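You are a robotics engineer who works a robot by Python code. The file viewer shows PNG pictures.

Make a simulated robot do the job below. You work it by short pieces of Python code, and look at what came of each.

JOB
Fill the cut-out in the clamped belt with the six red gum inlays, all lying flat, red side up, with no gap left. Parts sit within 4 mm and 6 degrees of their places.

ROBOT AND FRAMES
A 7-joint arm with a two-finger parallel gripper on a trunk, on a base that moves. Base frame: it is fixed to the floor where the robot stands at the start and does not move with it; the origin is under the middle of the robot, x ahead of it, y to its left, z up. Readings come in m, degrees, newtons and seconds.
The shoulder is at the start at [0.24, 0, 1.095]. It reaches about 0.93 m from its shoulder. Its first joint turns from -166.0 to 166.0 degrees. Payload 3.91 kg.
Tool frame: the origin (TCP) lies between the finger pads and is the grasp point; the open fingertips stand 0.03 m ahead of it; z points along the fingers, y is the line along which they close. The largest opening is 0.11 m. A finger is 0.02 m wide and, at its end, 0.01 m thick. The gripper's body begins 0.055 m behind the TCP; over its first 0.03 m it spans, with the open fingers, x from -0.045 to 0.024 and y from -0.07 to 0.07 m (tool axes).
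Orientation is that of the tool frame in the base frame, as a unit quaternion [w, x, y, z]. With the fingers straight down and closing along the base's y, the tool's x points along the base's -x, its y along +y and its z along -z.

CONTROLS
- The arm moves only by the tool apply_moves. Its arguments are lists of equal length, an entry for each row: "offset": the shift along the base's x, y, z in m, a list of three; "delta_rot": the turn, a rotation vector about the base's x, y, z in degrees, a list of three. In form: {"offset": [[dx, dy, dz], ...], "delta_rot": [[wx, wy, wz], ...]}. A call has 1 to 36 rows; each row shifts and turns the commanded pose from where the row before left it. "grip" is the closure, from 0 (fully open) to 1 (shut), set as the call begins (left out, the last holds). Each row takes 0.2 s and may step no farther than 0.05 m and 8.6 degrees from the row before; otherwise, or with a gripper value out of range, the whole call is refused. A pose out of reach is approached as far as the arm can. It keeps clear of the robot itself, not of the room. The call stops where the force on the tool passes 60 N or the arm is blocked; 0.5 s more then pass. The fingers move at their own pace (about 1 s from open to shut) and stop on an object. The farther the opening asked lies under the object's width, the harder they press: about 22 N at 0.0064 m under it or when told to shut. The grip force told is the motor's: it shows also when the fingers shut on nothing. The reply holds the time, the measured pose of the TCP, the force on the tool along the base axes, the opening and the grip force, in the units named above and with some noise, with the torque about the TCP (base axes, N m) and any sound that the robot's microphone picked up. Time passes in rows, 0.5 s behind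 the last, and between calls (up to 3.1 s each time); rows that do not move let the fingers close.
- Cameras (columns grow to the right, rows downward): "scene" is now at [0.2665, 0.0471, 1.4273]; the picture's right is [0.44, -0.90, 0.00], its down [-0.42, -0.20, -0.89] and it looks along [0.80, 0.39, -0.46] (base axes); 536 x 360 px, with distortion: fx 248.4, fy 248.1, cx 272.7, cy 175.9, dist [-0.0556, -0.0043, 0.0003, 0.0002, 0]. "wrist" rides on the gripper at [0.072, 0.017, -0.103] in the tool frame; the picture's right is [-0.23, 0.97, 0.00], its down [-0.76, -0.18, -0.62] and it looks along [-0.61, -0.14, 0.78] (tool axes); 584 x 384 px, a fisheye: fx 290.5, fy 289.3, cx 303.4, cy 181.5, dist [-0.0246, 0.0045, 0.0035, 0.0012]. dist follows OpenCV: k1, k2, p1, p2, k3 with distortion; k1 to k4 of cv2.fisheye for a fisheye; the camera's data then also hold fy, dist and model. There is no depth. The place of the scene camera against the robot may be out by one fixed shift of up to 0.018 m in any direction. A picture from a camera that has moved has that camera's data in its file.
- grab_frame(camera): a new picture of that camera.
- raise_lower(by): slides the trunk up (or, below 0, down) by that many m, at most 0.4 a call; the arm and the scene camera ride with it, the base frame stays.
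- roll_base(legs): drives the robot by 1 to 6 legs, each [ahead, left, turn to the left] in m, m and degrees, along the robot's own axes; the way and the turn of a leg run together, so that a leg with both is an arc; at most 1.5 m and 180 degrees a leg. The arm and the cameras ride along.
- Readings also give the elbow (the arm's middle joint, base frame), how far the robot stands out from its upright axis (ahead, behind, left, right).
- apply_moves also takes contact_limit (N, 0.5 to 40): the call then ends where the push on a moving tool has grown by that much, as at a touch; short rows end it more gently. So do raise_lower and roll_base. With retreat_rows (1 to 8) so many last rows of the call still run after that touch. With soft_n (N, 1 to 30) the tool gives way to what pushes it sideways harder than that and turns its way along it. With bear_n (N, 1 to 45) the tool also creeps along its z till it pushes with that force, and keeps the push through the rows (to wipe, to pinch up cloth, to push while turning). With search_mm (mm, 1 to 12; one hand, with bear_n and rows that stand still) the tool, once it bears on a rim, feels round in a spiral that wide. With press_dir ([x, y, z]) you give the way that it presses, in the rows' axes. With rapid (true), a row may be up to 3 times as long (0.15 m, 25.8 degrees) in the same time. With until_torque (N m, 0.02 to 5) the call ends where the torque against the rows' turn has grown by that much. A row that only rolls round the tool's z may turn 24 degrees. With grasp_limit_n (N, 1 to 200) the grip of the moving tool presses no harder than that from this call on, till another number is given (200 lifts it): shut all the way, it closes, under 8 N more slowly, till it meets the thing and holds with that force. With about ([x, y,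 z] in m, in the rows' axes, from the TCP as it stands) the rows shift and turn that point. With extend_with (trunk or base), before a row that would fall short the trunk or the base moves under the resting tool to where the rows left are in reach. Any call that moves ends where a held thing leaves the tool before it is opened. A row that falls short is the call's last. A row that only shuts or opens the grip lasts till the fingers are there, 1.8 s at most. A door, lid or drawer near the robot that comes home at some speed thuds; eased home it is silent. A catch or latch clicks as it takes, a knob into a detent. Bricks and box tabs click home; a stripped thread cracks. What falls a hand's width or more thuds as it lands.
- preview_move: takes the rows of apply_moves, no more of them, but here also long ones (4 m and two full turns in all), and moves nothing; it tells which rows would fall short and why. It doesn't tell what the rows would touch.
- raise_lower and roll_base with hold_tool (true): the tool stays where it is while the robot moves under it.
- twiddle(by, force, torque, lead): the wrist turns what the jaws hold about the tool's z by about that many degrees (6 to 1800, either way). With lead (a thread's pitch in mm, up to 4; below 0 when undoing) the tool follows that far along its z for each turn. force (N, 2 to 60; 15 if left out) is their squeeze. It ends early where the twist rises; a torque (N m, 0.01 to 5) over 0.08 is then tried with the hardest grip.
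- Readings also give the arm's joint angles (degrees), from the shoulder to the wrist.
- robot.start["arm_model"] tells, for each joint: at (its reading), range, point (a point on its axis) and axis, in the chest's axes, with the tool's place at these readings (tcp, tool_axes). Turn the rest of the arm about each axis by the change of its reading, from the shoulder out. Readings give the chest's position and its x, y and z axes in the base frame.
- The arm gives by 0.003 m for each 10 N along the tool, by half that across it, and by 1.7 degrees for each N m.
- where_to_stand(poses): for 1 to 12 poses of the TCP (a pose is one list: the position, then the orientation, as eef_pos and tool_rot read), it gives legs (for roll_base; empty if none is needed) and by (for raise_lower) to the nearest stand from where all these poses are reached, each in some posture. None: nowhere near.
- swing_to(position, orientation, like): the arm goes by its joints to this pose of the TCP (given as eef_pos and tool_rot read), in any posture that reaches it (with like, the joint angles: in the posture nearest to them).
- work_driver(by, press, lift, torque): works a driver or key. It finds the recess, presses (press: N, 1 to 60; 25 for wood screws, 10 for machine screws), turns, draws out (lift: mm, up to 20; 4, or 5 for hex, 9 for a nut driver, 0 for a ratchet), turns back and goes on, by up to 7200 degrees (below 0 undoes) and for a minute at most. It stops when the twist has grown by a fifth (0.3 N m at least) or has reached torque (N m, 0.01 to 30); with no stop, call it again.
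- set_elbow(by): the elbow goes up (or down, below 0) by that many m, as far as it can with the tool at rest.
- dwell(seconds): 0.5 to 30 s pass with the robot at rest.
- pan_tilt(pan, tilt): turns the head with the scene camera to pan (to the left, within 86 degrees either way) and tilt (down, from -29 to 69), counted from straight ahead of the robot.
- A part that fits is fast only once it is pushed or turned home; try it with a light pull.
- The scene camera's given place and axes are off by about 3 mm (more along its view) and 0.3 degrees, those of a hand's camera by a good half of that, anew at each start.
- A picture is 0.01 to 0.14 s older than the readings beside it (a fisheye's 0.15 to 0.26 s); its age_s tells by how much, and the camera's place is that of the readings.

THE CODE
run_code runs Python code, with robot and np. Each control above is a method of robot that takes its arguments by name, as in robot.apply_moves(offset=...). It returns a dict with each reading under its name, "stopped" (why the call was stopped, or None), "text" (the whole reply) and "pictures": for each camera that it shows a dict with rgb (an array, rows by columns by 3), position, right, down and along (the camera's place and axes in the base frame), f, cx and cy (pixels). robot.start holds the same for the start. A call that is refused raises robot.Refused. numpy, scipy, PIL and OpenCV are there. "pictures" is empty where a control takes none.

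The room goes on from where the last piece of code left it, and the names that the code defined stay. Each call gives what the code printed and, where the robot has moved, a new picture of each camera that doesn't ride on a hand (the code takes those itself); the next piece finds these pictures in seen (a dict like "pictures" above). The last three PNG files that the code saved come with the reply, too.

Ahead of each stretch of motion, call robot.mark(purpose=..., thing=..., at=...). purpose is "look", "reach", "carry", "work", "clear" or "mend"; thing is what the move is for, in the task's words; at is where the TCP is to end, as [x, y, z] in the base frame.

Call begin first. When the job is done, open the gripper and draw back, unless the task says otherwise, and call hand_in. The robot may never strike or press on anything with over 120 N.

Request:
begin()

```text
The code runs in /workdir/runs/start0.
t: 0.0
eef_pos: [0.4445, -0.3626, 1.1027]
tool_rot: [0.0, 0.001, 1.0, 0.0]
force: [0.4, 0.0, 0.2]
wrist_torque: [0.03, 0.01, 0.01]
gripper_width: 0.1102
grip_force: 0.1
joint angles: [114.4, 95.6, -60.9, 110.7, 106.8, -114.7, 1.6]
elbow: [0.122, -0.3371, 1.149]
trunk travel left (down, up): [-0.61, 0.072]
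robot x, y, heading: [0.0019, -0.0034, -0.1]
stands out: [0.49, 0.34, 0.34, 0.433]
chest position: [0.1403, 0.0003, 1.095]
chest axes: [[1.0, 0.0, 0.0], [0.0, 1.0, 0.0], [0.0, 0.0, 1.0]]
head pan, tilt: [26.0, 27.6]
at 0 s; pictures: scene
```

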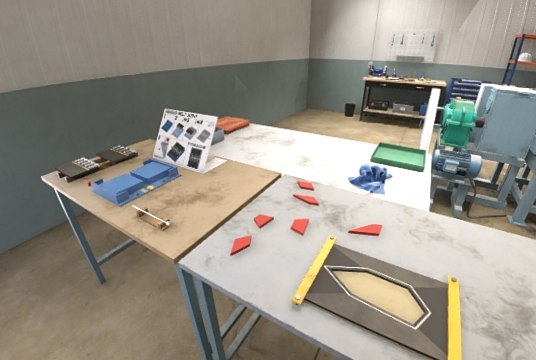

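```python
import cv2
from PIL import Image
s=robot.start
print(s.keys())
for k,v in s.items():
    if k not in('pictures','text'): print(k,v)
p=s['pictures']['scene']
print({k:v for k,v in p.items() if k!='rgb'})
def save(img,name,scale=1,crop=None):
    im=img
    if crop: im=im[crop[1]:crop[3],crop[0]:crop[2]]
    im=cv2.resize(np.ascontiguousarray(im),None,fx=scale,fy=scale,interpolation=cv2.INTER_CUBIC)
    Image.fromarray(im).save(name)
save(p['rgb'],'a.png',4,(200,160,500,360))
w=robot.grab_frame(camera='wrist')
print(w.keys())
pw=w['pictures']['wrist']
print({k:v for k,v in pw.items() if k!='rgb'})
save(pw['rgb'],'w.png',2)
```

```text
dict_keys(['stopped', 'text', 't', 'eef_pos', 'tool_rot', 'force', 'wrist_torque', 'gripper_width', 'grip_force', 'joint angles', 'elbow', 'trunk travel left (down, up)', 'robot x, y, heading', 'stands out', 'chest position', 'chest axes', 'head pan, tilt', 'pictures', 'arm_model'])
stopped None
t 0.0
eef_pos [0.4445, -0.3626, 1.1027]
tool_rot [0.0, 0.001, 1.0, 0.0]
force [0.4, 0.0, 0.2]
wrist_torque [0.03, 0.01, 0.01]
gripper_width 0.1102
grip_force 0.1
joint angles [114.4, 95.6, -60.9, 110.7, 106.8, -114.7, 1.6]
elbow [0.122, -0.3371, 1.149]
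trunk travel left (down, up) [-0.61, 0.072]
robot x, y, heading [0.0019, -0.0034, -0.1]
stands out [0.49, 0.34, 0.34, 0.433]
chest position [0.1403, 0.0003, 1.095]
chest axes [[1.0, 0.0, 0.0], [0.0, 1.0, 0.0], [0.0, 0.0, 1.0]]
head pan, tilt [26.0, 27.6]
arm_model {'at': [114.35, 95.57, -60.92, 110.68, 106.78, -114.73, 1.57], 'range': [[-164.0, 164.0], [-66.0, 124.0], [-147.0, 147.0], [2.0, 147.0], [-164.0, 164.0], [-115.0, 115.0], [-172.0, 172.0]], 'point': [[0.1, 0.0, 0.1], [0.1, 0.0, 0.0], [0.0557, -0.0979, 0.0105], [-0.019, -0.3376, 0.052], [0.0823, -0.3688, 0.1094], [0.3046, -0.3631, 0.2118], [0.3045, -0.3631, 0.1418]], 'axis': [[0.0, 0.0, -1.0], [-0.911, 0.4123, 0.0], [-0.4104, -0.9067, 0.0971], [-0.4078, 0.2777, 0.8698], [0.908, 0.0234, 0.4182], [0.026, -0.9997, -0.0006], [-0.0002, 0.0006, -1.0]], 'slides': [False, False, False, False, False, False, False], 'tcp': [0.3045, -0.363, 0.0068], 'tool_axes': [[-1.0, 0.0014, 0.0002], [0.0014, 1.0, 0.0006], [-0.0002, 0.0006, -1.0]]}
{'position': array([0.2665, 0.0471, 1.4273]), 'right': array([ 0.4386, -0.8987,  0.    ]), 'down': array([-0.4158, -0.2029, -0.8865]), 'along': array([ 0.7967,  0.3888, -0.4626]), 'f': 248.4, 'cx': 272.7, 'cy': 175.9, 'fy': 248.1, 'dist': array([-0.0556, -0.0043,  0.0003,  0.0002,  0.    ]), 'model': 'radial', 'age_s': 0.042}
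dict_keys(['stopped', 'text', 'taken', 'pictures'])
{'position': array([ 0.3722, -0.3446,  1.2051]), 'right': array([ 2.288e-01,  9.735e-01, -3.000e-04]), 'down': array([ 0.7626, -0.179 ,  0.6217]), 'along': array([ 0.6052, -0.1424, -0.7832]), 'f': 290.5, 'cx': 303.4, 'cy': 181.5, 'fy': 289.3, 'dist': array([-0.0246,  0.0045,  0.0035,  0.0012]), 'model': 'fisheye', 'age_s': 0.222}
at 0 s; pictures: a.png, w.png
```

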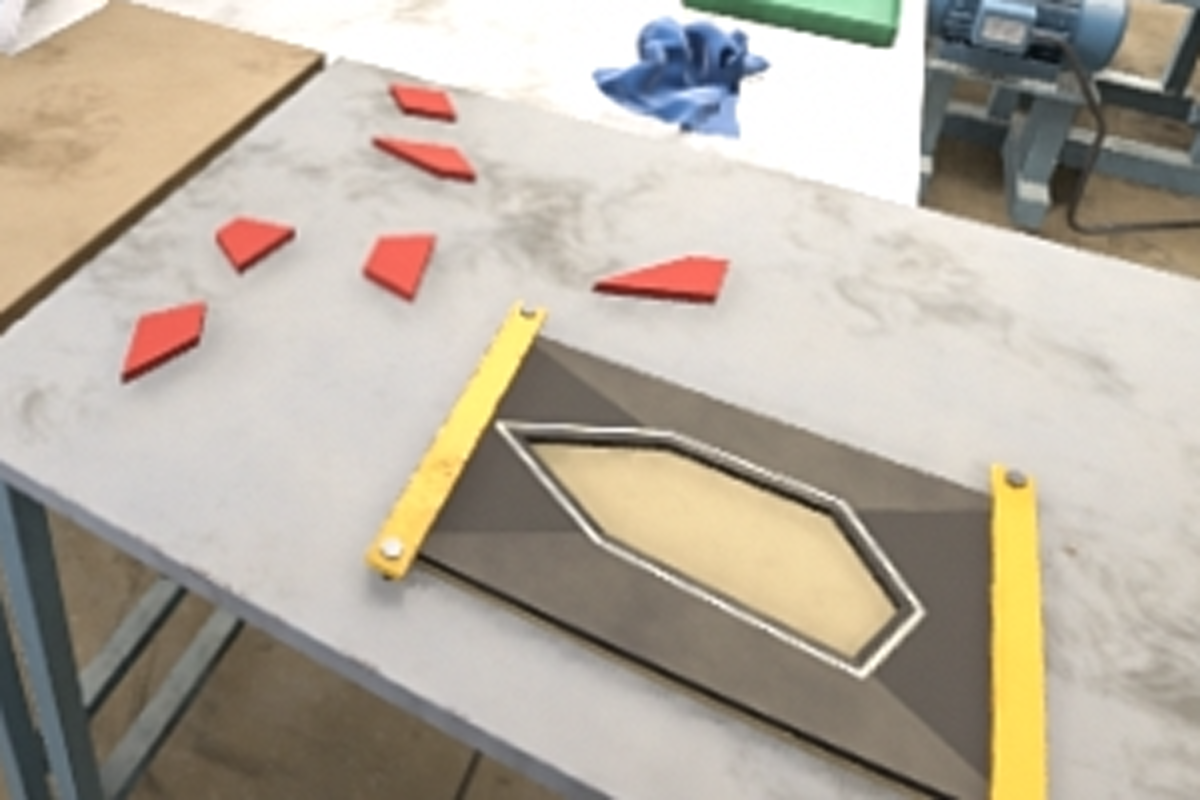

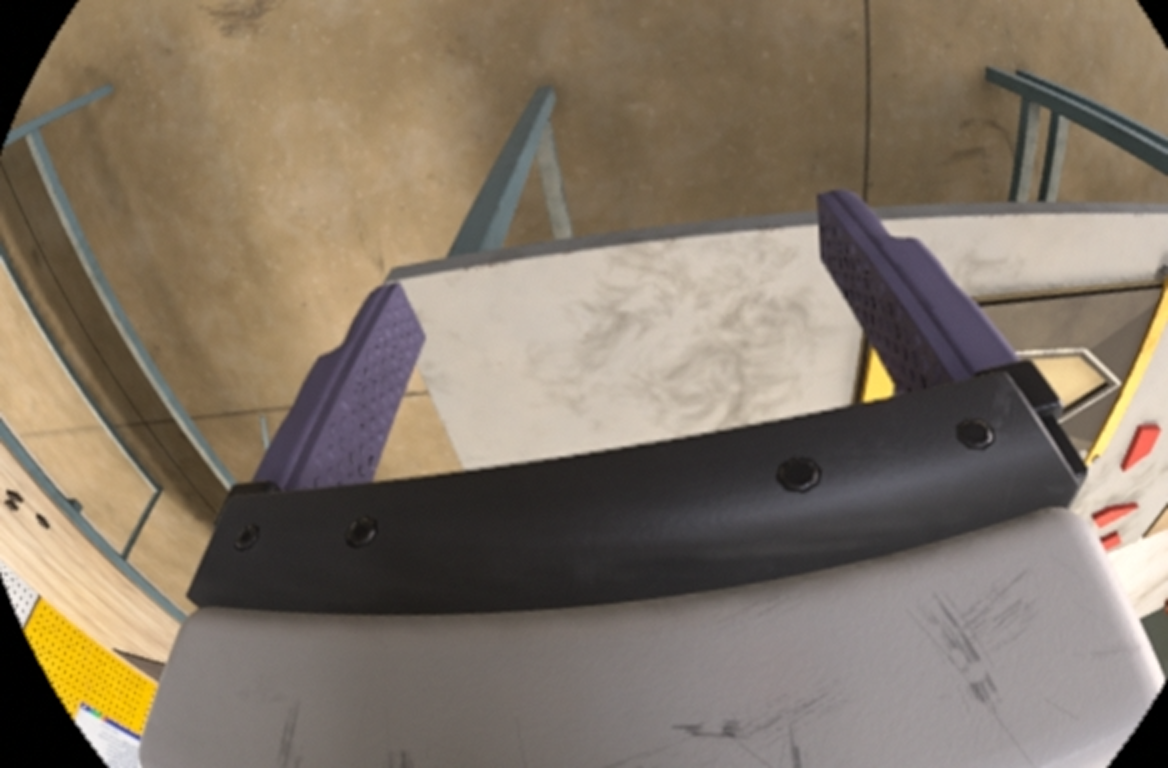

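```python
def K_of(p): return np.array([[p['f'],0,p['cx']],[0,p['fy'],p['cy']],[0,0,1.]])
def R_of(p):
    R=np.stack([p['right'],p['down'],p['along']],1).astype(float)
    u,_,vt=np.linalg.svd(R); return u@vt
def rays(p,uv):
    uv=np.asarray(uv,float).reshape(-1,1,2)
    if p['model']=='fisheye':
        xd=(uv[:,0,0]-p['cx'])/p['f']; yd=(uv[:,0,1]-p['cy'])/p['fy']
        td=np.hypot(xd,yd); k=p['dist']; t=td.copy()
        for _ in range(15):
            t=td/(1+k[0]*t**2+k[1]*t**4+k[2]*t**6+k[3]*t**8)
        sc=np.sin(t)/np.maximum(td,1e-9)
        d=np.stack([xd*sc,yd*sc,np.cos(t)],1)
    else:
        n=cv2.undistortPointsIter(uv,K_of(p),np.array(p['dist']),None,None,(cv2.TERM_CRITERIA_COUNT,30,0))[:,0]
        d=np.c_[n,np.ones(len(n))]; d/=np.linalg.norm(d,axis=1)[:,None]
    return d@R_of(p).T
def onplane(p,uv,z):
    d=rays(p,uv); o=np.array(p['position']); t=(z-o[2])/d[:,2]
    return o+d*t[:,None]
def proj(p,X):
    X=np.asarray(X,float).reshape(-1,3)
    c=(X-np.array(p['position']))@R_of(p); k=p['dist']
    if p['model']=='fisheye':
        r=np.hypot(c[:,0],c[:,1]); t=np.arctan2(r,c[:,2])
        td=t*(1+k[0]*t**2+k[1]*t**4+k[2]*t**6+k[3]*t**8); sc=td/np.maximum(r,1e-12)
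        x=c[:,0]*sc;y=c[:,1]*sc
    else:
        a=c[:,0]/c[:,2];b=c[:,1]/c[:,2];r2=a*a+b*b
        f=1+k[0]*r2+k[1]*r2**2+k[4]*r2**3
        x=a*f+2*k[2]*a*b+k[3]*(r2+2*a*a); y=b*f+k[2]*(r2+2*b*b)+2*k[3]*a*b
    return np.stack([x*p['f']+p['cx'],y*p['fy']+p['cy']],1)
def tri(obs):
    A=np.zeros((3,3));b=np.zeros(3)
    for p,uv in obs:
        d=rays(p,[uv])[0];M=np.eye(3)-np.outer(d,d);A+=M;b+=M@np.array(p['position'])
    X=np.linalg.solve(A,b)
    return X,[np.round(proj(p,X)[0]-uv,2) for p,uv in obs]
def grab(cam,n=6):
    ps=[robot.grab_frame(camera=cam)['pictures'][cam] for _ in range(n)]
    q=dict(ps[-1]); q['rgbf']=np.mean([x['rgb'].astype(np.float32) for x in ps],0)
    q['rgb']=np.clip(q['rgbf']+.5,0,255).astype(np.uint8)
    for k in('position','right','down','along'): q[k]=np.mean([x[k] for x in ps],0)
    q['sd']=float(np.std(ps[0]['rgb'].astype(float)-ps[-1]['rgb']))
    q['psd']=np.std([x['position'] for x in ps],0)
    return q
def ortho(p,z,x0,x1,y0,y1,res=0.0005):
    # picture: up = +x, left = +y
    xs=np.arange(x1,x0,-res); ys=np.arange(y1,y0,-res)
    Y,X=np.meshgrid(ys,xs)
    uv=proj(p,np.stack([X.ravel(),Y.ravel(),np.full(X.size,z)],1)).astype(np.float32).reshape(X.shape+(2,))
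    return cv2.remap(p['rgb'],uv[...,0],uv[...,1],cv2.INTER_CUBIC)
S0=grab('scene',10);W0=grab('wrist',10)
print(S0['sd'],W0['sd'],S0['psd'],W0['psd'])
save(W0['rgb'],'w.png',6,(420,100,584,300))
save(S0['rgb'],'a.png',6,(280,210,480,360))
save(S0['rgb'],'b.png',6,(130,90,260,190))
```

```text
1.1120980905350424 2.352811028499749 [5.55111512e-17 6.93889390e-18 2.22044605e-16] [5.55111512e-17 5.55111512e-17 0.00000000e+00]
at 0 s; pictures: w.png, a.png, b.png
```

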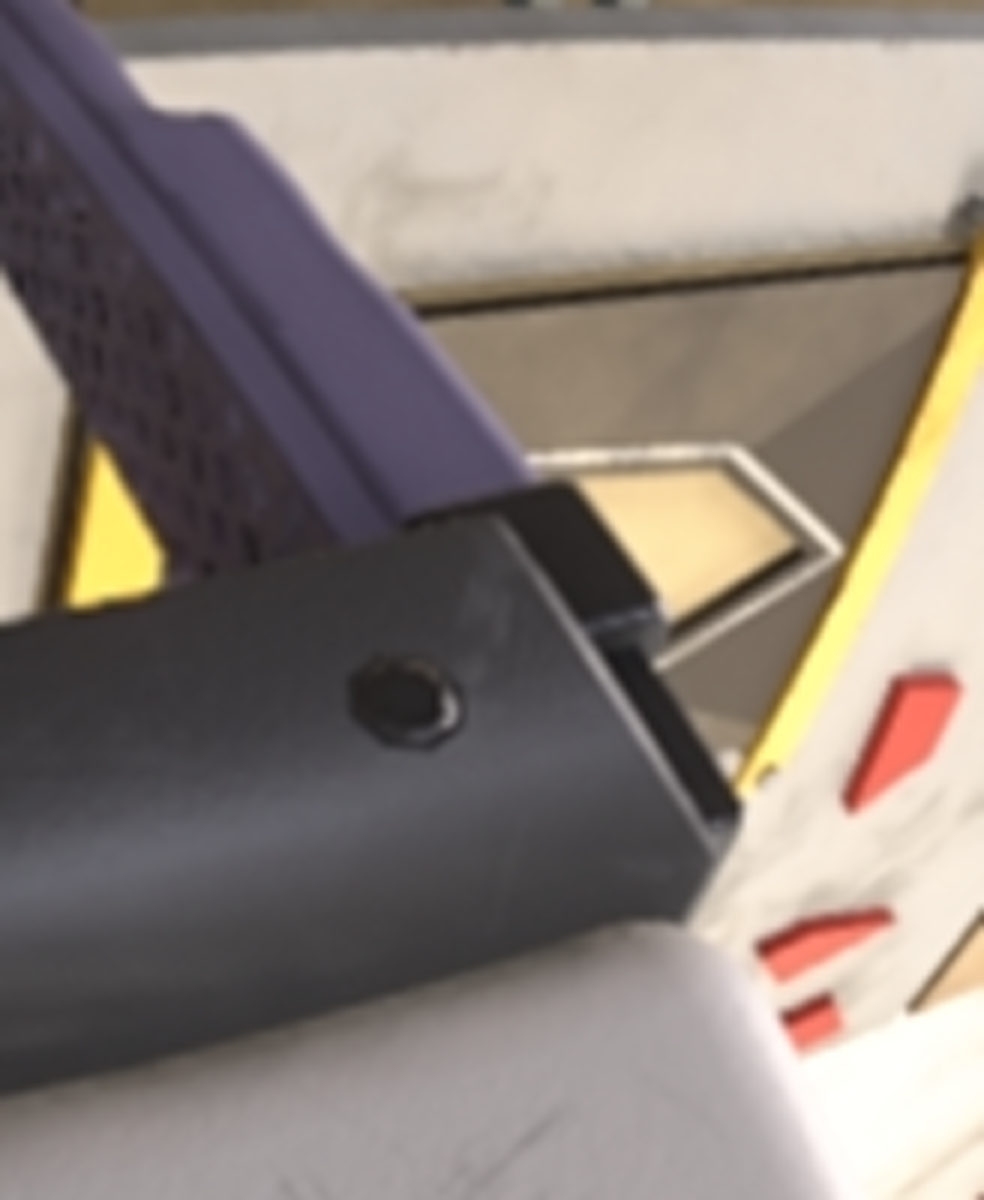

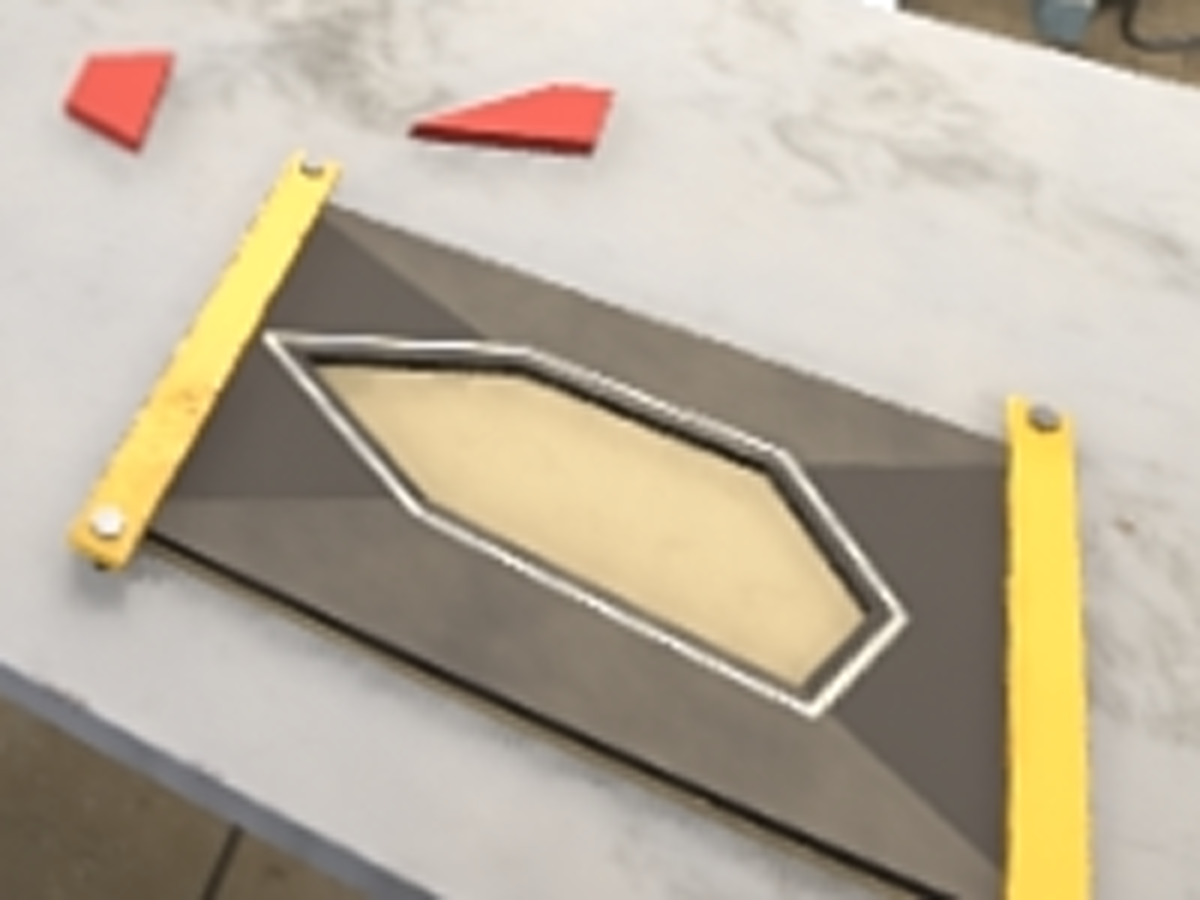

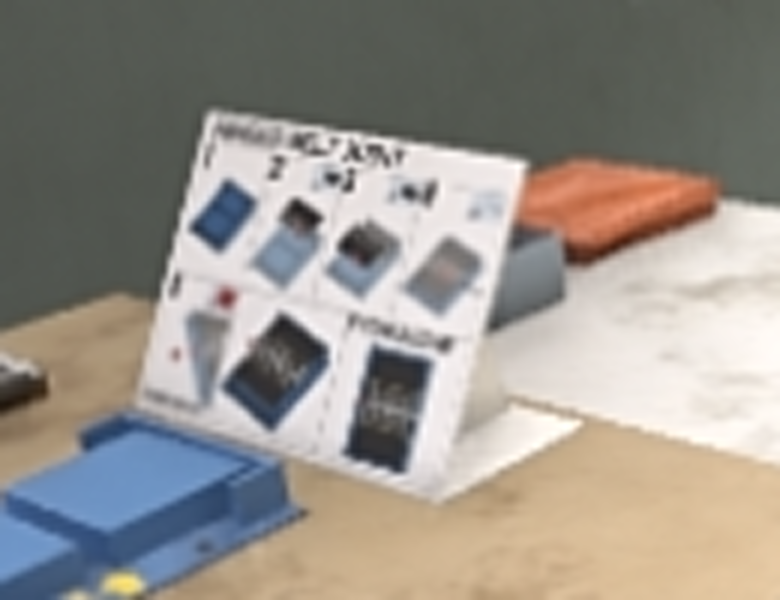

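```python
def px(x,y,sc,x0,y0): return np.array([(x+.5)/sc-.5+x0,(y+.5)/sc-.5+y0])
for a,b in [((268,338),(838,548)),((415,513),(730,450)),((413,127),(958,683)),((613,90),(852,810))]:
    print(tri([(S0,px(*a,6,280,210)),(W0,px(*b,6,420,100))]))
```

```text
(array([0.79346962, 0.13768536, 0.86240637]), [array([-0.14,  0.29]), array([0.01, 0.42])])
(array([0.72799387, 0.05285175, 0.86082238]), [array([ 0.03, -0.08]), array([-0. , -0.1])])
(array([0.77111458, 0.0928486 , 0.98911134]), [array([-4.43, 12.08]), array([ 1.65, 17.03])])
(array([0.77759848, 0.02142624, 1.02149297]), [array([-5.49, 15.12]), array([ 1.91, 21.58])])
at 0 s; pictures: none, as the robot has not moved
```

```python
o=ortho(S0,0.858,0.5,1.35,-0.35,0.7,0.001)
Image.fromarray(o).save('o.png')
print(tri([(S0,px(413,127,6,280,210)),(W0,px(895,678,6,420,100))]))
print(onplane(W0,[px(*b,6,420,100) for b in [(958,683),(895,678),(852,810),(890,915),(760,950)]],0.858))
```

```text
(array([0.7966242 , 0.09486974, 0.96536826]), [array([-4.4 , 12.57]), array([ 1.88, 17.54])])
[[0.91728748 0.289932   0.858     ]
 [0.89505382 0.23055591 0.858     ]
 [0.9916313  0.25348389 0.858     ]
 [1.12198189 0.3600806  0.858     ]
 [1.09940253 0.24340776 0.858     ]]
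at 0 s; pictures: o.png
```

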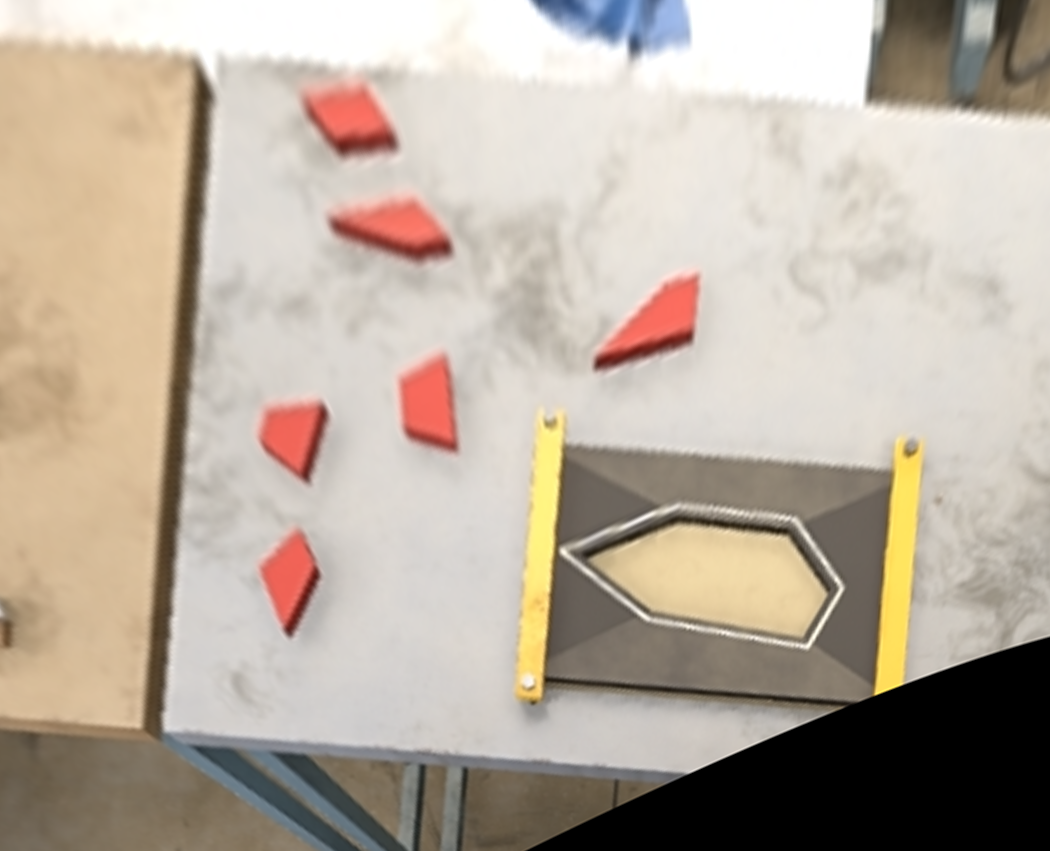

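```python
P={'A':(0.77,0.41),'B':(0.915,0.405),'C':(0.95,0.27),'D':(1.03,0.04),'E':(1.125,0.305),'F':(1.235,0.35),'c1':(0.79,0.08),'c2':(0.76,-0.10)}
q=[0,0,1,0]
def wts(keys,z=0.885):
    r=robot.where_to_stand(poses=[[*P[k],z,*q] for k in keys]); print(keys,r['text'])
wts(list(P))
wts([k for k in P if k!='F'])
wts([k for k in P if k not in'EF'])
wts(['F']);wts(['E'])
```

```text
['A', 'B', 'C', 'D', 'E', 'F', 'c1', 'c2'] legs: [[0.375, 0.225, 0.0]]
by: -0.2
['A', 'B', 'C', 'D', 'E', 'c1', 'c2'] legs: [[0.3, 0.225, 0.0]]
by: 0.0
['A', 'B', 'C', 'D', 'c1', 'c2'] legs: [[0.225, 0.075, 0.0]]
by: 0.0
['F'] legs: [[0.375, 0.225, 0.0]]
by: 0.0
['E'] legs: [[0.375, 0.075, 0.0]]
by: 0.0
at 0 s; pictures: scene
```

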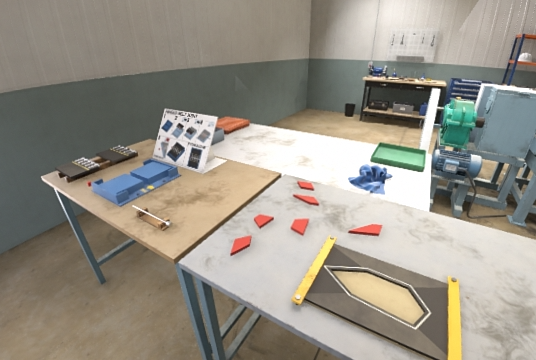

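```python
robot.mark(purpose='look',thing='inlays, cut-out and the room for the base',at=[0.4445,-0.3626,1.1027])
r=robot.pan_tilt(pan=10,tilt=60);print(r['text'])
S1=grab('scene',10)
print({k:v for k,v in S1.items() if not k.startswith('rgb')})
save(S1['rgb'],'a.png',2.5)
Image.fromarray(ortho(S1,0.858,0.5,1.35,-0.35,0.7,0.001)).save('o.png')
```

```text
t: 1.4
eef_pos: [0.4445, -0.3626, 1.1027]
tool_rot: [0.0, 0.001, 1.0, 0.0]
force: [0.1, 0.1, 1.0]
wrist_torque: [-0.01, 0.01, -0.03]
gripper_width: 0.1102
grip_force: 0.1
joint angles: [114.3, 95.6, -60.9, 110.7, 106.8, -114.7, 1.6]
elbow: [0.122, -0.3371, 1.149]
trunk travel left (down, up): [-0.61, 0.072]
robot x, y, heading: [0.0019, -0.0034, -0.1]
stands out: [0.49, 0.34, 0.34, 0.433]
chest position: [0.1403, 0.0003, 1.095]
chest axes: [[1.0, 0.0, 0.0], [0.0, 1.0, 0.0], [0.0, 0.0, 1.0]]
head pan, tilt: [10.1, 60.1]
{'position': array([0.2444, 0.0133, 1.374 ]), 'right': array([ 0.1754, -0.9845,  0.    ]), 'down': array([-0.8532, -0.152 , -0.4989]), 'along': array([ 0.4912,  0.0875, -0.8667]), 'f': 248.4, 'cx': 272.7, 'cy': 175.9, 'fy': 248.1, 'dist': array([-0.0556, -0.0043,  0.0003,  0.0002,  0.    ]), 'model': 'radial', 'age_s': 0.016, 'sd': 1.1214776308409384, 'psd': array([0.00000000e+00, 3.46944695e-18, 2.22044605e-16])}
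at 1 s; pictures: scene, a.png, o.png
```

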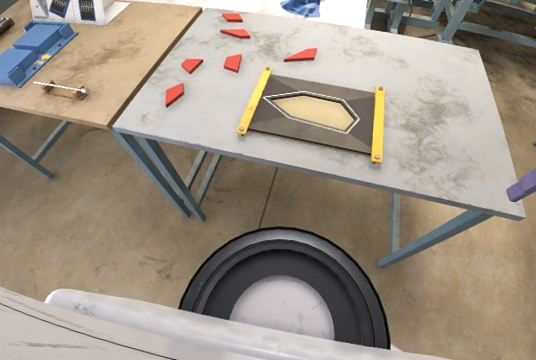

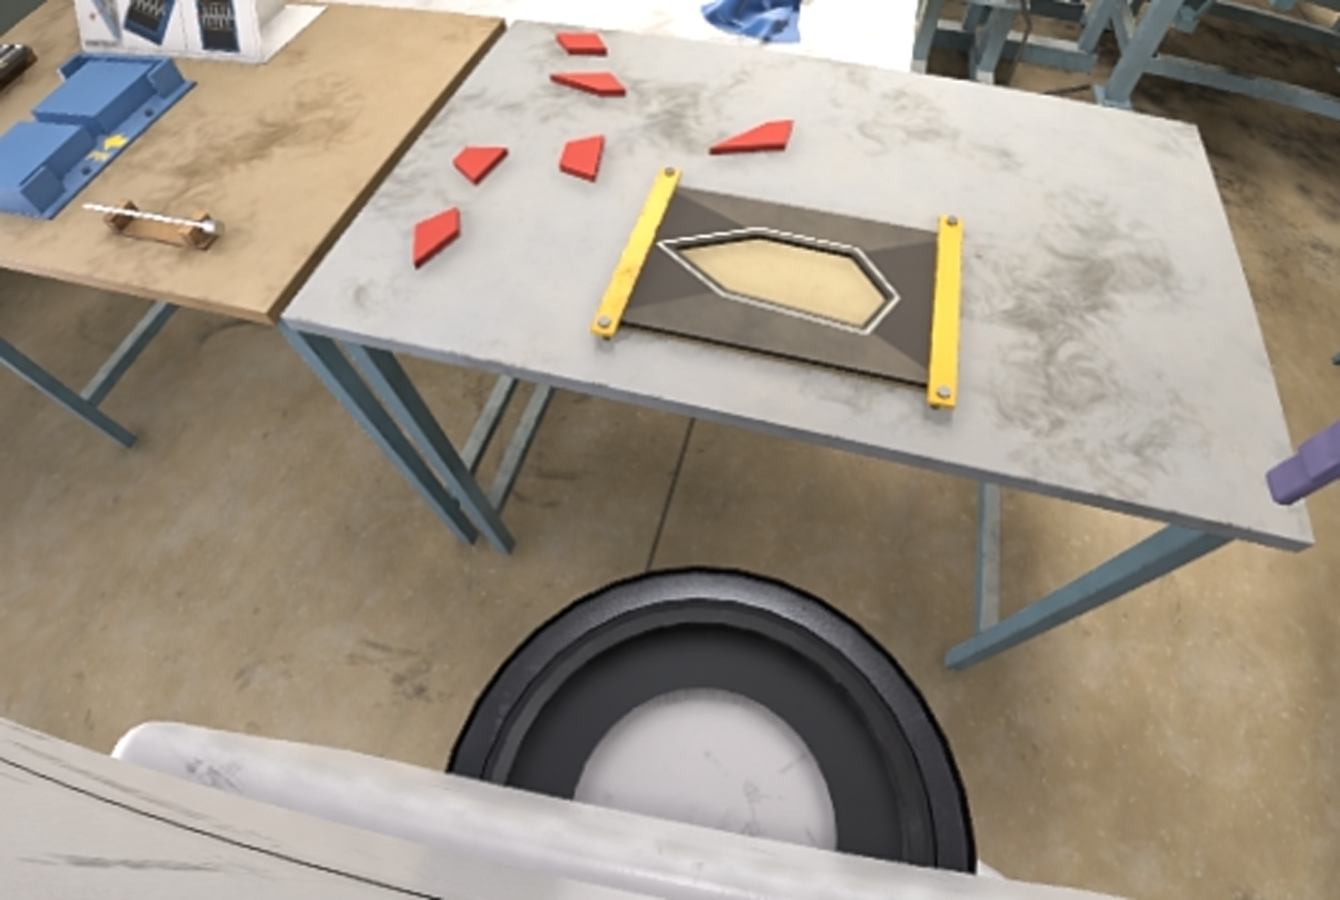

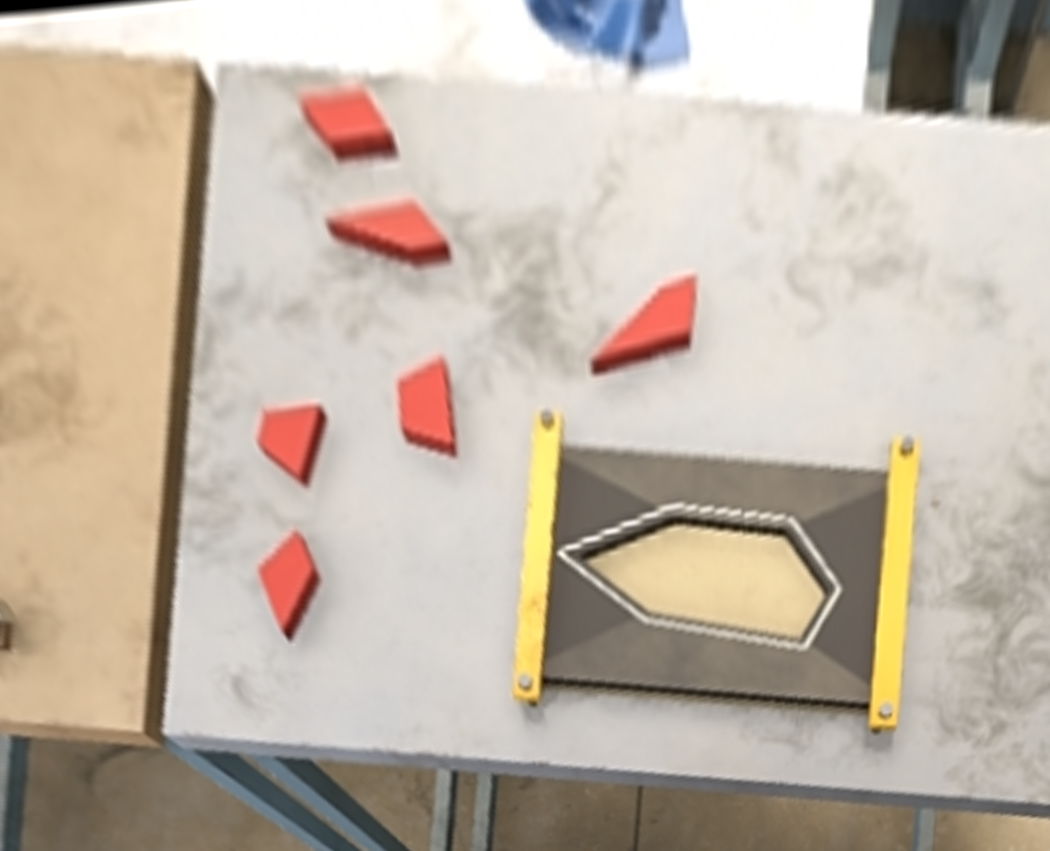

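```python
print('legs',onplane(S1,[px(508,552,2.5,0,0),px(472,542,2.5,0,0),px(950,665,2.5,0,0)],0))
print('edge',onplane(S1,[px(283,317,2.5,0,0),px(1310,540,2.5,0,0),px(1197,127,2.5,0,0),px(512,22,2.5,0,0)],0.85))
for z in (0.05,0.1,0.2,0.3,0.5): print(z,onplane(S1,[px(700,568,2.5,0,0),px(700,625,2.5,0,0),px(700,690,2.5,0,0),px(575,795,2.5,0,0),px(835,845,2.5,0,0),px(447,770,2.5,0,0),px(975,870,2.5,0,0)],z)[:,:2].round(3).tolist())
tiles=[]
for S in (S0,S1):
    tiles.append(np.hstack([ortho(S,0.858,P[k][0]-.07,P[k][0]+.07,P[k][1]-.07,P[k][1]+.07,0.0005)[:280,:280] for k in 'ABCDEF']))
Image.fromarray(np.vstack(tiles)).save('t.png')
Image.fromarray(ortho(S1,0.861,0.68,0.88,-0.17,0.17,0.00025)).save('o.png')
```

```text
legs [[ 0.6568535   0.49925387  0.        ]
 [ 0.66501847  0.59089019  0.        ]
 [ 0.57610993 -0.51045155  0.        ]]
edge [[ 0.62143228  0.54143737  0.85      ]
 [ 0.53862903 -0.54343559  0.85      ]
 [ 1.21717556 -0.60328071  0.85      ]
 [ 1.29302225  0.49198466  0.85      ]]
0.05 [[0.682, 0.052], [0.559, 0.032], [0.43, 0.011], [0.201, 0.211], [0.203, -0.277], [0.195, 0.464], [0.201, -0.534]]
0.1 [[0.665, 0.051], [0.547, 0.031], [0.423, 0.011], [0.203, 0.204], [0.205, -0.266], [0.197, 0.447], [0.202, -0.513]]
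0.2 [[0.632, 0.048], [0.523, 0.03], [0.409, 0.011], [0.206, 0.189], [0.208, -0.244], [0.201, 0.413], [0.206, -0.472]]
0.3 [[0.599, 0.045], [0.499, 0.028], [0.395, 0.011], [0.209, 0.174], [0.211, -0.222], [0.205, 0.379], [0.209, -0.431]]
0.5 [[0.533, 0.039], [0.452, 0.026], [0.367, 0.012], [0.216, 0.144], [0.217, -0.178], [0.212, 0.311], [0.216, -0.348]]
at 1 s; pictures: t.png, o.png
```

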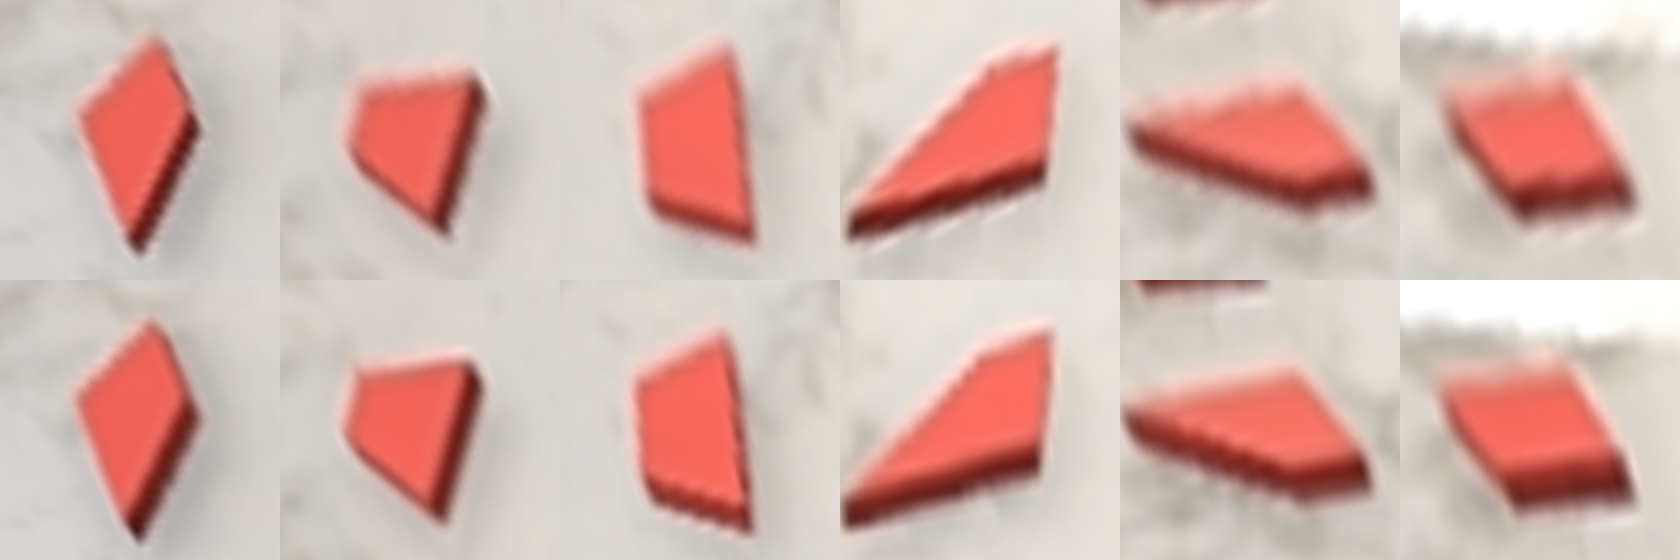

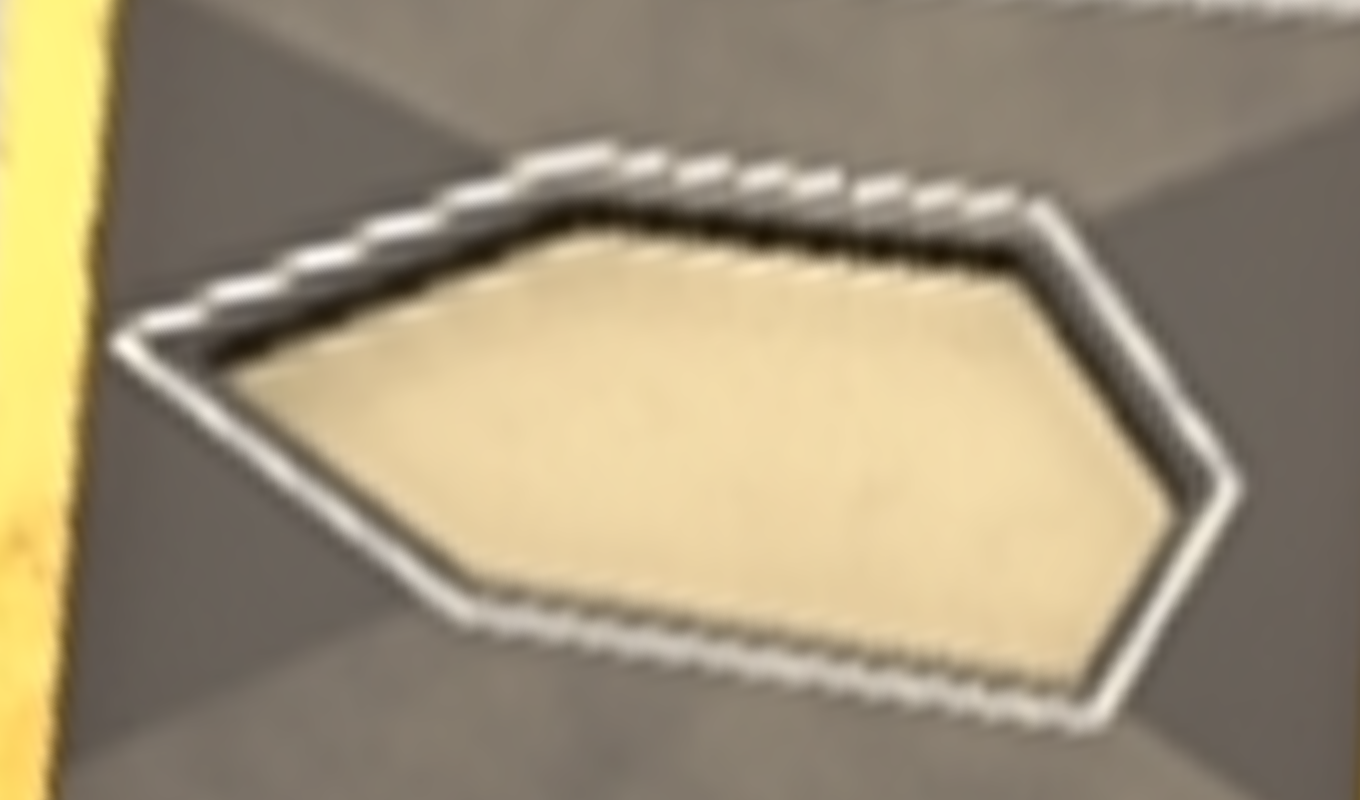

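```python
from scipy.spatial.transform import Rotation as Rot
cur=np.array([0.4445,-0.3626,1.1027])
def pv(pts,yaws=None):
    pts=np.array(pts); off=np.diff(np.vstack([cur,pts]),axis=0)
    yaws=yaws or [0]*len(pts)
    dy=np.diff([0]+list(yaws))
    r=robot.preview_move(offset=off.tolist(),delta_rot=[[0,0,float(a)] for a in dy]); return r
for b in [(0.34,0.10),(0.28,0.10),(0.25,0.1)]:
    print(b)
    r=pv([[P[k][0]-b[0],P[k][1]-b[1],z] for k,z in [('c2',0.98),('c2',0.885),('c1',0.885),('c1',0.98),('A',0.98),('A',0.885),('E',0.885),('F',0.885),('F',0.95)]])
    print(r['text'])
print(r.keys())
```

```text
(0.34, 0.1)
would fall short: row 2, 3, 4, 5, 6, 7 (row 2: the arm would meet the robot's body; short by 0.036 m and 0.0 degrees; another posture of the arm reaches the last pose; with extend_with the robot looks for a place from which the rows are in reach)
(0.28, 0.1)
would fall short: row 3, 8, 9 (row 3: joint 4 at its end (1 is at the shoulder); short by 0.046 m and 0.0 degrees; no clear posture reaches the last pose from here; it does with the base 0.1 m ahead and 0.0 to the left; it does with the tool turned by [21.0, -21.0, 0.0] degrees about the base axes; with extend_with the robot looks for a place from which the rows are in reach)
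(0.25, 0.1)
would fall short: row 8, 9 (row 8: the arm is stretched; short by 0.063 m and 0.0 degrees; no clear posture reaches the last pose from here; it does with the base 0.2 m ahead and 0.0 to the left; with extend_with the robot looks for a place from which the rows are in reach)
dict_keys(['stopped', 'text', 'would fall short', 'pictures'])
at 1 s; pictures: scene
```

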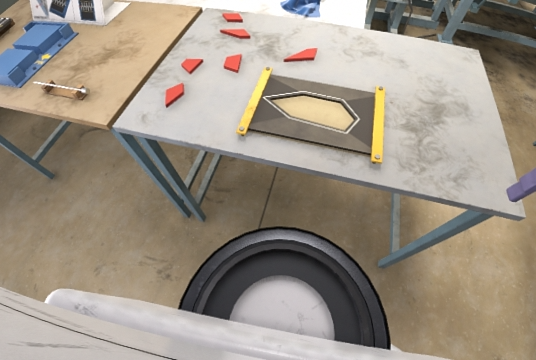

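```python
def quat(R):
    x,y,z,w=Rot.from_matrix(R).as_quat(); return [w,x,y,z]
Rb=np.array([[0,0,1],[0,1,0],[-1,0,0]]).T.astype(float)  # x up, y left, z back
print(np.linalg.det(Rb))
for z in (0.84,0.70):
  for y in (0,-0.12):
    out=[]
    for x in (0.34,0.30,0.26,0.22,0.18,0.14,0.10):
        r=robot.where_to_stand(poses=[[x,y,z,*quat(Rb)]]); out.append((x,r['text'].replace('\n',' ')))
    print(z,y,out)
```

```text
1.0
0.84 0 [(0.34, 'legs: [] by: 0.0'), (0.3, 'legs: [] by: 0.0'), (0.26, 'legs: [] by: 0.0'), (0.22, 'legs: [] by: 0.0'), (0.18, 'legs: [] by: 0.0'), (0.14, 'legs: [[-0.075, 0.0, 0.0]] by: 0.0'), (0.1, 'legs: [[-0.075, 0.0, 0.0]] by: 0.0')]
0.84 -0.12 [(0.34, 'legs: [] by: 0.0'), (0.3, 'legs: [] by: 0.0'), (0.26, 'legs: [] by: 0.0'), (0.22, 'legs: [] by: 0.0'), (0.18, 'legs: [] by: 0.0'), (0.14, 'legs: [[-0.075, 0.0, 0.0]] by: 0.0'), (0.1, 'legs: [[-0.075, 0.0, 0.0]] by: 0.0')]
0.7 0 [(0.34, 'legs: [] by: 0.0'), (0.3, 'legs: [] by: 0.0'), (0.26, 'legs: [] by: 0.0'), (0.22, 'legs: [] by: 0.0'), (0.18, 'legs: [] by: 0.0'), (0.14, 'legs: [[-0.075, 0.0, 0.0]] by: 0.0'), (0.1, 'legs: [[-0.075, 0.0, 0.0]] by: 0.0')]
0.7 -0.12 [(0.34, 'legs: [] by: 0.0'), (0.3, 'legs: [] by: 0.0'), (0.26, 'legs: [] by: 0.0'), (0.22, 'legs: [] by: 0.0'), (0.18, 'legs: [] by: 0.0'), (0.14, 'legs: [[-0.075, 0.0, 0.0]] by: 0.0'), (0.1, 'legs: [[-0.075, 0.0, 0.0]] by: 0.0')]
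at 1 s; pictures: scene
```

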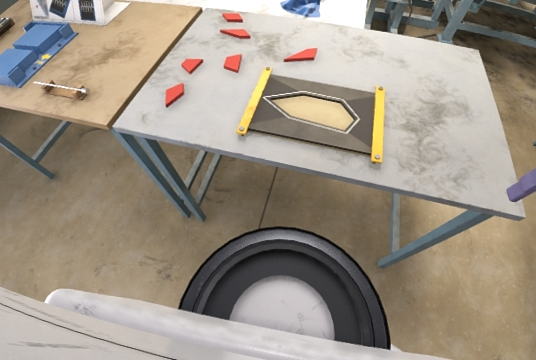

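```python
rough={'A':[(152,318),(78,400),(130,525),(187,400)],'B':[(358,372),(345,428),(432,505),(472,358)],'C':[(722,330),(636,380),(648,478),(745,510)],
'D':[(1052,328),(980,357),(842,500),(1038,445)],'E':[(1295,365),(1125,400),(1295,468),(1362,455)],'F':[(1565,358),(1438,375),(1505,480),(1620,460)]}
def area(V): return 0.5*np.sum(V[:,0]*np.roll(V[:,1],-1)-V[:,1]*np.roll(V[:,0],-1))
def cen(V):
    c=V[:,0]*np.roll(V[:,1],-1)-V[:,1]*np.roll(V[:,0],-1); return ((V+np.roll(V,-1,0))*c[:,None]).sum(0)/(3*c.sum())
def sides(V): return np.linalg.norm(np.roll(V,-1,0)-V,axis=1)
def angs(V):
    a=np.roll(V,-1,0)-V;b=np.roll(V,1,0)-V
    return np.degrees(np.arccos((a*b).sum(1)/np.linalg.norm(a,axis=1)/np.linalg.norm(b,axis=1)))
def R2(a): a=np.radians(a);return np.array([[np.cos(a),-np.sin(a)],[np.sin(a),np.cos(a)]])
PV={}
for i,k in enumerate('ABCDEF'):
    PV[k]=np.array([[P[k][0]+.07-(v-280)*.0005,P[k][1]+.07-(u-280*i)*.0005] for u,v in rough[k]])
CUT=np.array([[0.88-v*.00025,0.17-u*.00025] for u,v in [(205,355),(480,580),(1075,690),(1185,505),(1020,245),(570,200)]])
def desc(k,V): print(k,round(area(V)*1e6),(sides(V)*1e3).round(1),angs(V).round(1))
for k in PV: desc(k,PV[k])
desc('cut',CUT); print(sum(area(v) for v in PV.values())*1e6)
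def inter(a,b): 
    return max(cv2.intersectConvexConvex((a*1e3).astype(np.float32),(b*1e3).astype(np.float32))[0],0)
# candidates: a piece edge on a cut-out edge, slid along it
cands={k:[] for k in PV}
for k,V in PV.items():
    for i in range(len(V)):
        e=V[(i+1)%len(V)]-V[i];le=np.linalg.norm(e)
        for j in range(6):
            f=CUT[(j+1)%6]-CUT[j];lf=np.linalg.norm(f)
            if le>lf+0.006: continue
            a=np.degrees(np.arctan2(f[1],f[0])-np.arctan2(e[1],e[0]))
            for sft in np.linspace(0,lf-le,max(2,int((lf-le)/0.004)+1)):
                Wv=(V-V[i])@R2(a).T+CUT[j]+f/lf*sft
                out=area(V)*1e6-inter(Wv,CUT)
                if out<200: cands[k].append((Wv,out,a))
print({k:len(v) for k,v in cands.items()})
beam=[(0,[])]
order='DEFCAB'
cache={}
for k in order:
    nb=[]
    outs=np.array([c[1] for c in cands[k]])
    for c,l in beam:
        t=c+outs
        for kk,ii in l:
            key=(k,kk,ii)
            if key not in cache: cache[key]=np.array([inter(cc[0],cands[kk][ii][0]) for cc in cands[k]])
            t=t+cache[key]
        for i in np.where(t<1200)[0]: nb.append((t[i],l+[(k,i)]))
    nb.sort(key=lambda x:x[0]); beam=nb[:60000]; print(k,len(nb))
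def draw(polys,name=None,cut=None,sc=2500,c=(0.775,-0.005),size=(400,750)):
    im=np.full(size+(3,),255,np.uint8)
    f=lambda V:np.c_[size[1]/2-(V[:,1]-c[1])*sc,size[0]/2-(V[:,0]-c[0])*sc]
    cv2.polylines(im,[(f(CUT if cut is None else cut)*16).astype(np.int32)],True,(0,0,0),1,cv2.LINE_AA,4)
    for k,V in polys.items():
        cv2.polylines(im,[(f(V)*16).astype(np.int32)],True,(220,0,0),1,cv2.LINE_AA,4)
        cv2.putText(im,k,tuple(f(cen(V)[None])[0].astype(int).tolist()),0,0.7,(0,0,200),2)
        for i,v in enumerate(V): cv2.putText(im,str(i),tuple((f((v+(cen(V)-v)*0.25)[None])[0]+[-4,4]).astype(int).tolist()),0,0.4,(0,120,0),1)
    if name: Image.fromarray(im).save(name)
    return im
sols=[]
for c,l in beam:
    cs=np.array([cen(cands[k][i][0]) for k,i in l])
    if all(np.abs(cs-s_[2]).max()>0.02 for s_ in sols): sols.append((c,l,cs))
    if len(sols)==4: break
print([s_[0] for s_ in sols])
Image.fromarray(np.vstack([draw({k:cands[k][i][0] for k,i in s_[1]}) for s_ in sols])).save('s.png')
```

```text
A 2820 [55.2 67.7 68.7 44.6] [ 65.2 115.3  47.1 132.4]
B 2759 [28.7 58.1 76.2 57.4] [110.1 118.4  63.7  67.8]
C 3219 [49.7 49.4 51.1 90.7] [ 67.1 113.2 115.2  64.5]
D 3557 [ 38.8  99.4 101.8  58.9] [ 61.2 155.9  30.3 112.5]
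E 3051 [86.8 91.5 34.1 56.1] [115.   33.4 147.2  64.3]
F 3413 [64.1 62.3 58.4 57.9] [110.7  65.1 112.7  71.5]
cut 19302 [ 88.8 151.3  53.8  77.  113.1  99.1] [ 62.3 151.2 110.3 116.9 128.1 151.3]
18819.624999999938
{'A': 209, 'B': 249, 'C': 217, 'D': 129, 'E': 167, 'F': 206}
D 129
E 15718
F 1368921
C 5211290
A 12540000
B 14940000
[np.float64(-30244.304380178517), np.float64(-30120.155896186894), np.float64(-30046.304777860707), np.float64(-29988.60832637555)]
at 1 s; pictures: s.png
```

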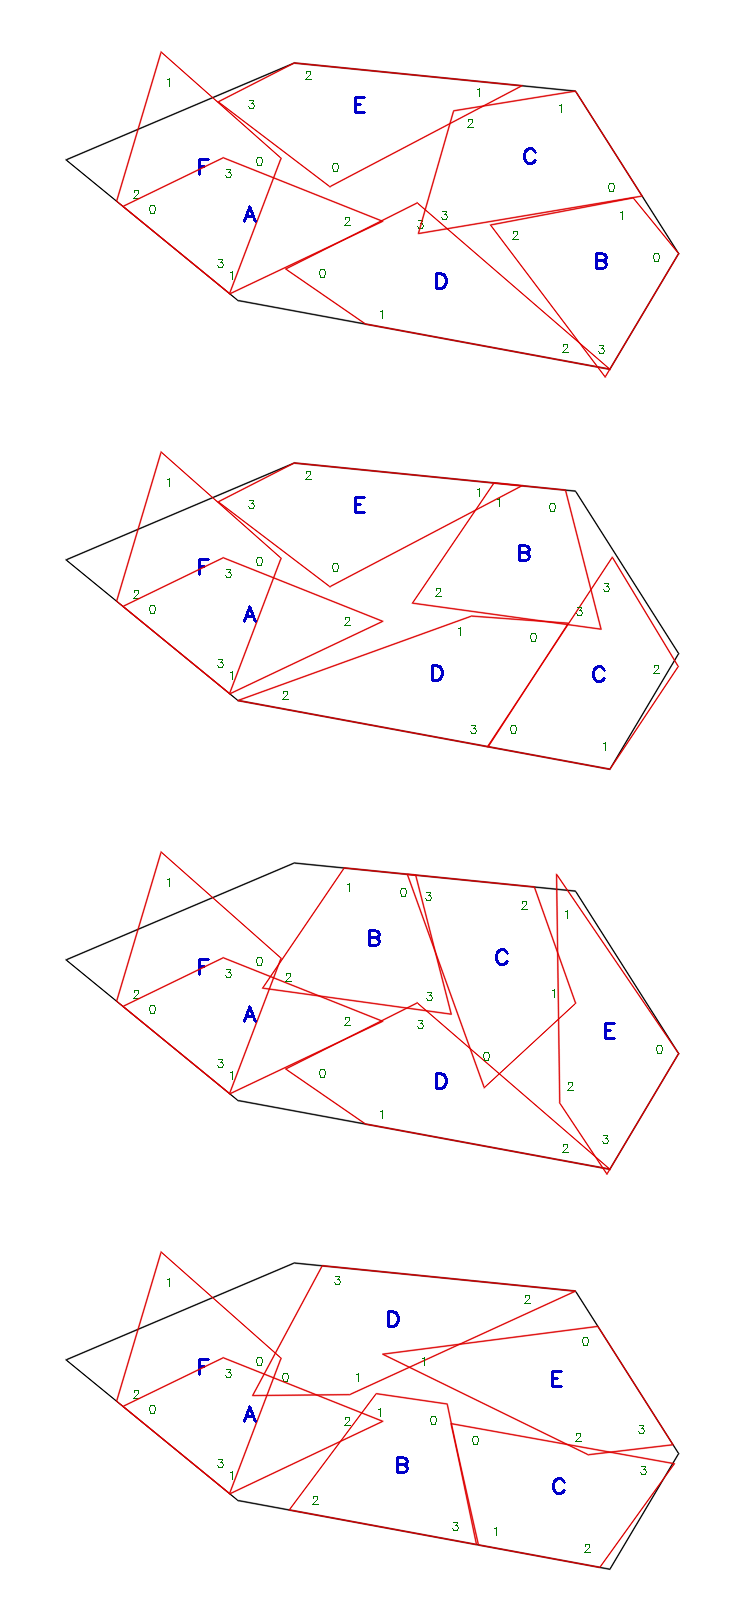

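```python
def clip(a,b):
    out=[tuple(p) for p in a]
    n=len(b)
    for i in range(n):
        p=b[i];q=b[(i+1)%n];ex=q[0]-p[0];ey=q[1]-p[1]
        inp=out;out=[]
        if not inp: break
        d=[ex*(v[1]-p[1])-ey*(v[0]-p[0]) for v in inp]
        for j in range(len(inp)):
            j2=(j+1)%len(inp)
            if d[j]>=0: out.append(inp[j])
            if (d[j]>=0)!=(d[j2]>=0):
                t=d[j]/(d[j]-d[j2]); out.append((inp[j][0]+t*(inp[j2][0]-inp[j][0]),inp[j][1]+t*(inp[j2][1]-inp[j][1])))
    return np.array(out)
def inter(a,b):
    c=clip(a,b); return area(c-c[0])*1e6 if len(c)>2 else 0.
def inside(V,G):
    m=np.ones(len(G),bool)
    for i in range(len(V)):
        e=V[(i+1)%len(V)]-V[i]; m&=(e[0]*(G[:,1]-V[i,1])-e[1]*(G[:,0]-V[i,0]))>=0
    return m
def solve(PV,CUT,tol=250,lim=1300):
    gx,gy=np.meshgrid(np.arange(CUT[:,0].min(),CUT[:,0].max(),.001),np.arange(CUT[:,1].min(),CUT[:,1].max(),.001));G=np.c_[gx.ravel(),gy.ravel()];G=G[inside(CUT,G)]
    cands={k:[] for k in PV}
    for k,V in PV.items():
        for i in range(len(V)):
            e=V[(i+1)%len(V)]-V[i];le=np.linalg.norm(e)
            for j in range(6):
                f=CUT[(j+1)%6]-CUT[j];lf=np.linalg.norm(f)
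                if le>lf+0.008: continue
                a=np.degrees(np.arctan2(f[1],f[0])-np.arctan2(e[1],e[0]))
                for sft in np.linspace(0,lf-le,max(2,int((lf-le)/0.003)+1)):
                    Wv=(V-V[i])@R2(a).T+CUT[j]+f/lf*sft
                    out=area(V)*1e6-inter(Wv,CUT)
                    if out<tol: cands[k].append((Wv,out,a))
    M={k:np.array([inside(c[0],G) for c in cands[k]],np.float32) for k in PV}
    order='DEFCAB'; cost=np.zeros(1);idx=np.zeros((1,0),int)
    for n,k in enumerate(order):
        t=cost[:,None]+np.array([c[1] for c in cands[k]],np.float32)[None]
        for m in range(n): t=t+(M[order[m]]@M[k].T)[idx[:,m]]
        a,b=np.where(t<lim);tt=t[a,b];o=np.argsort(tt)[:150000]
        cost=tt[o].astype(np.float32);idx=np.c_[idx[a[o]],b[o]];print(k,len(tt))
    C={k:np.array([cen(c[0]) for c in cands[k]]) for k in PV}
    sols=[]
    for c,l in zip(cost,idx):
        cs=np.array([C[k][i] for k,i in zip(order,l)])
        if all(np.abs(cs-s_[2]).max()>0.015 for s_ in sols): sols.append((c,{k:cands[k][i][0] for k,i in zip(order,l)},cs))
        if len(sols)==3: break
    return sols
sols=solve(PV,CUT)
print([s_[0] for s_ in sols])
Image.fromarray(np.vstack([draw(s_[1]) for s_ in sols])).save('s.png')
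```

```text
D 175
E 28848
F 3469150
C 9644184
A 2449900
B 35043
[np.float32(798.80865), np.float32(815.5774), np.float32(846.5942)]
at 1 s; pictures: s.png
```

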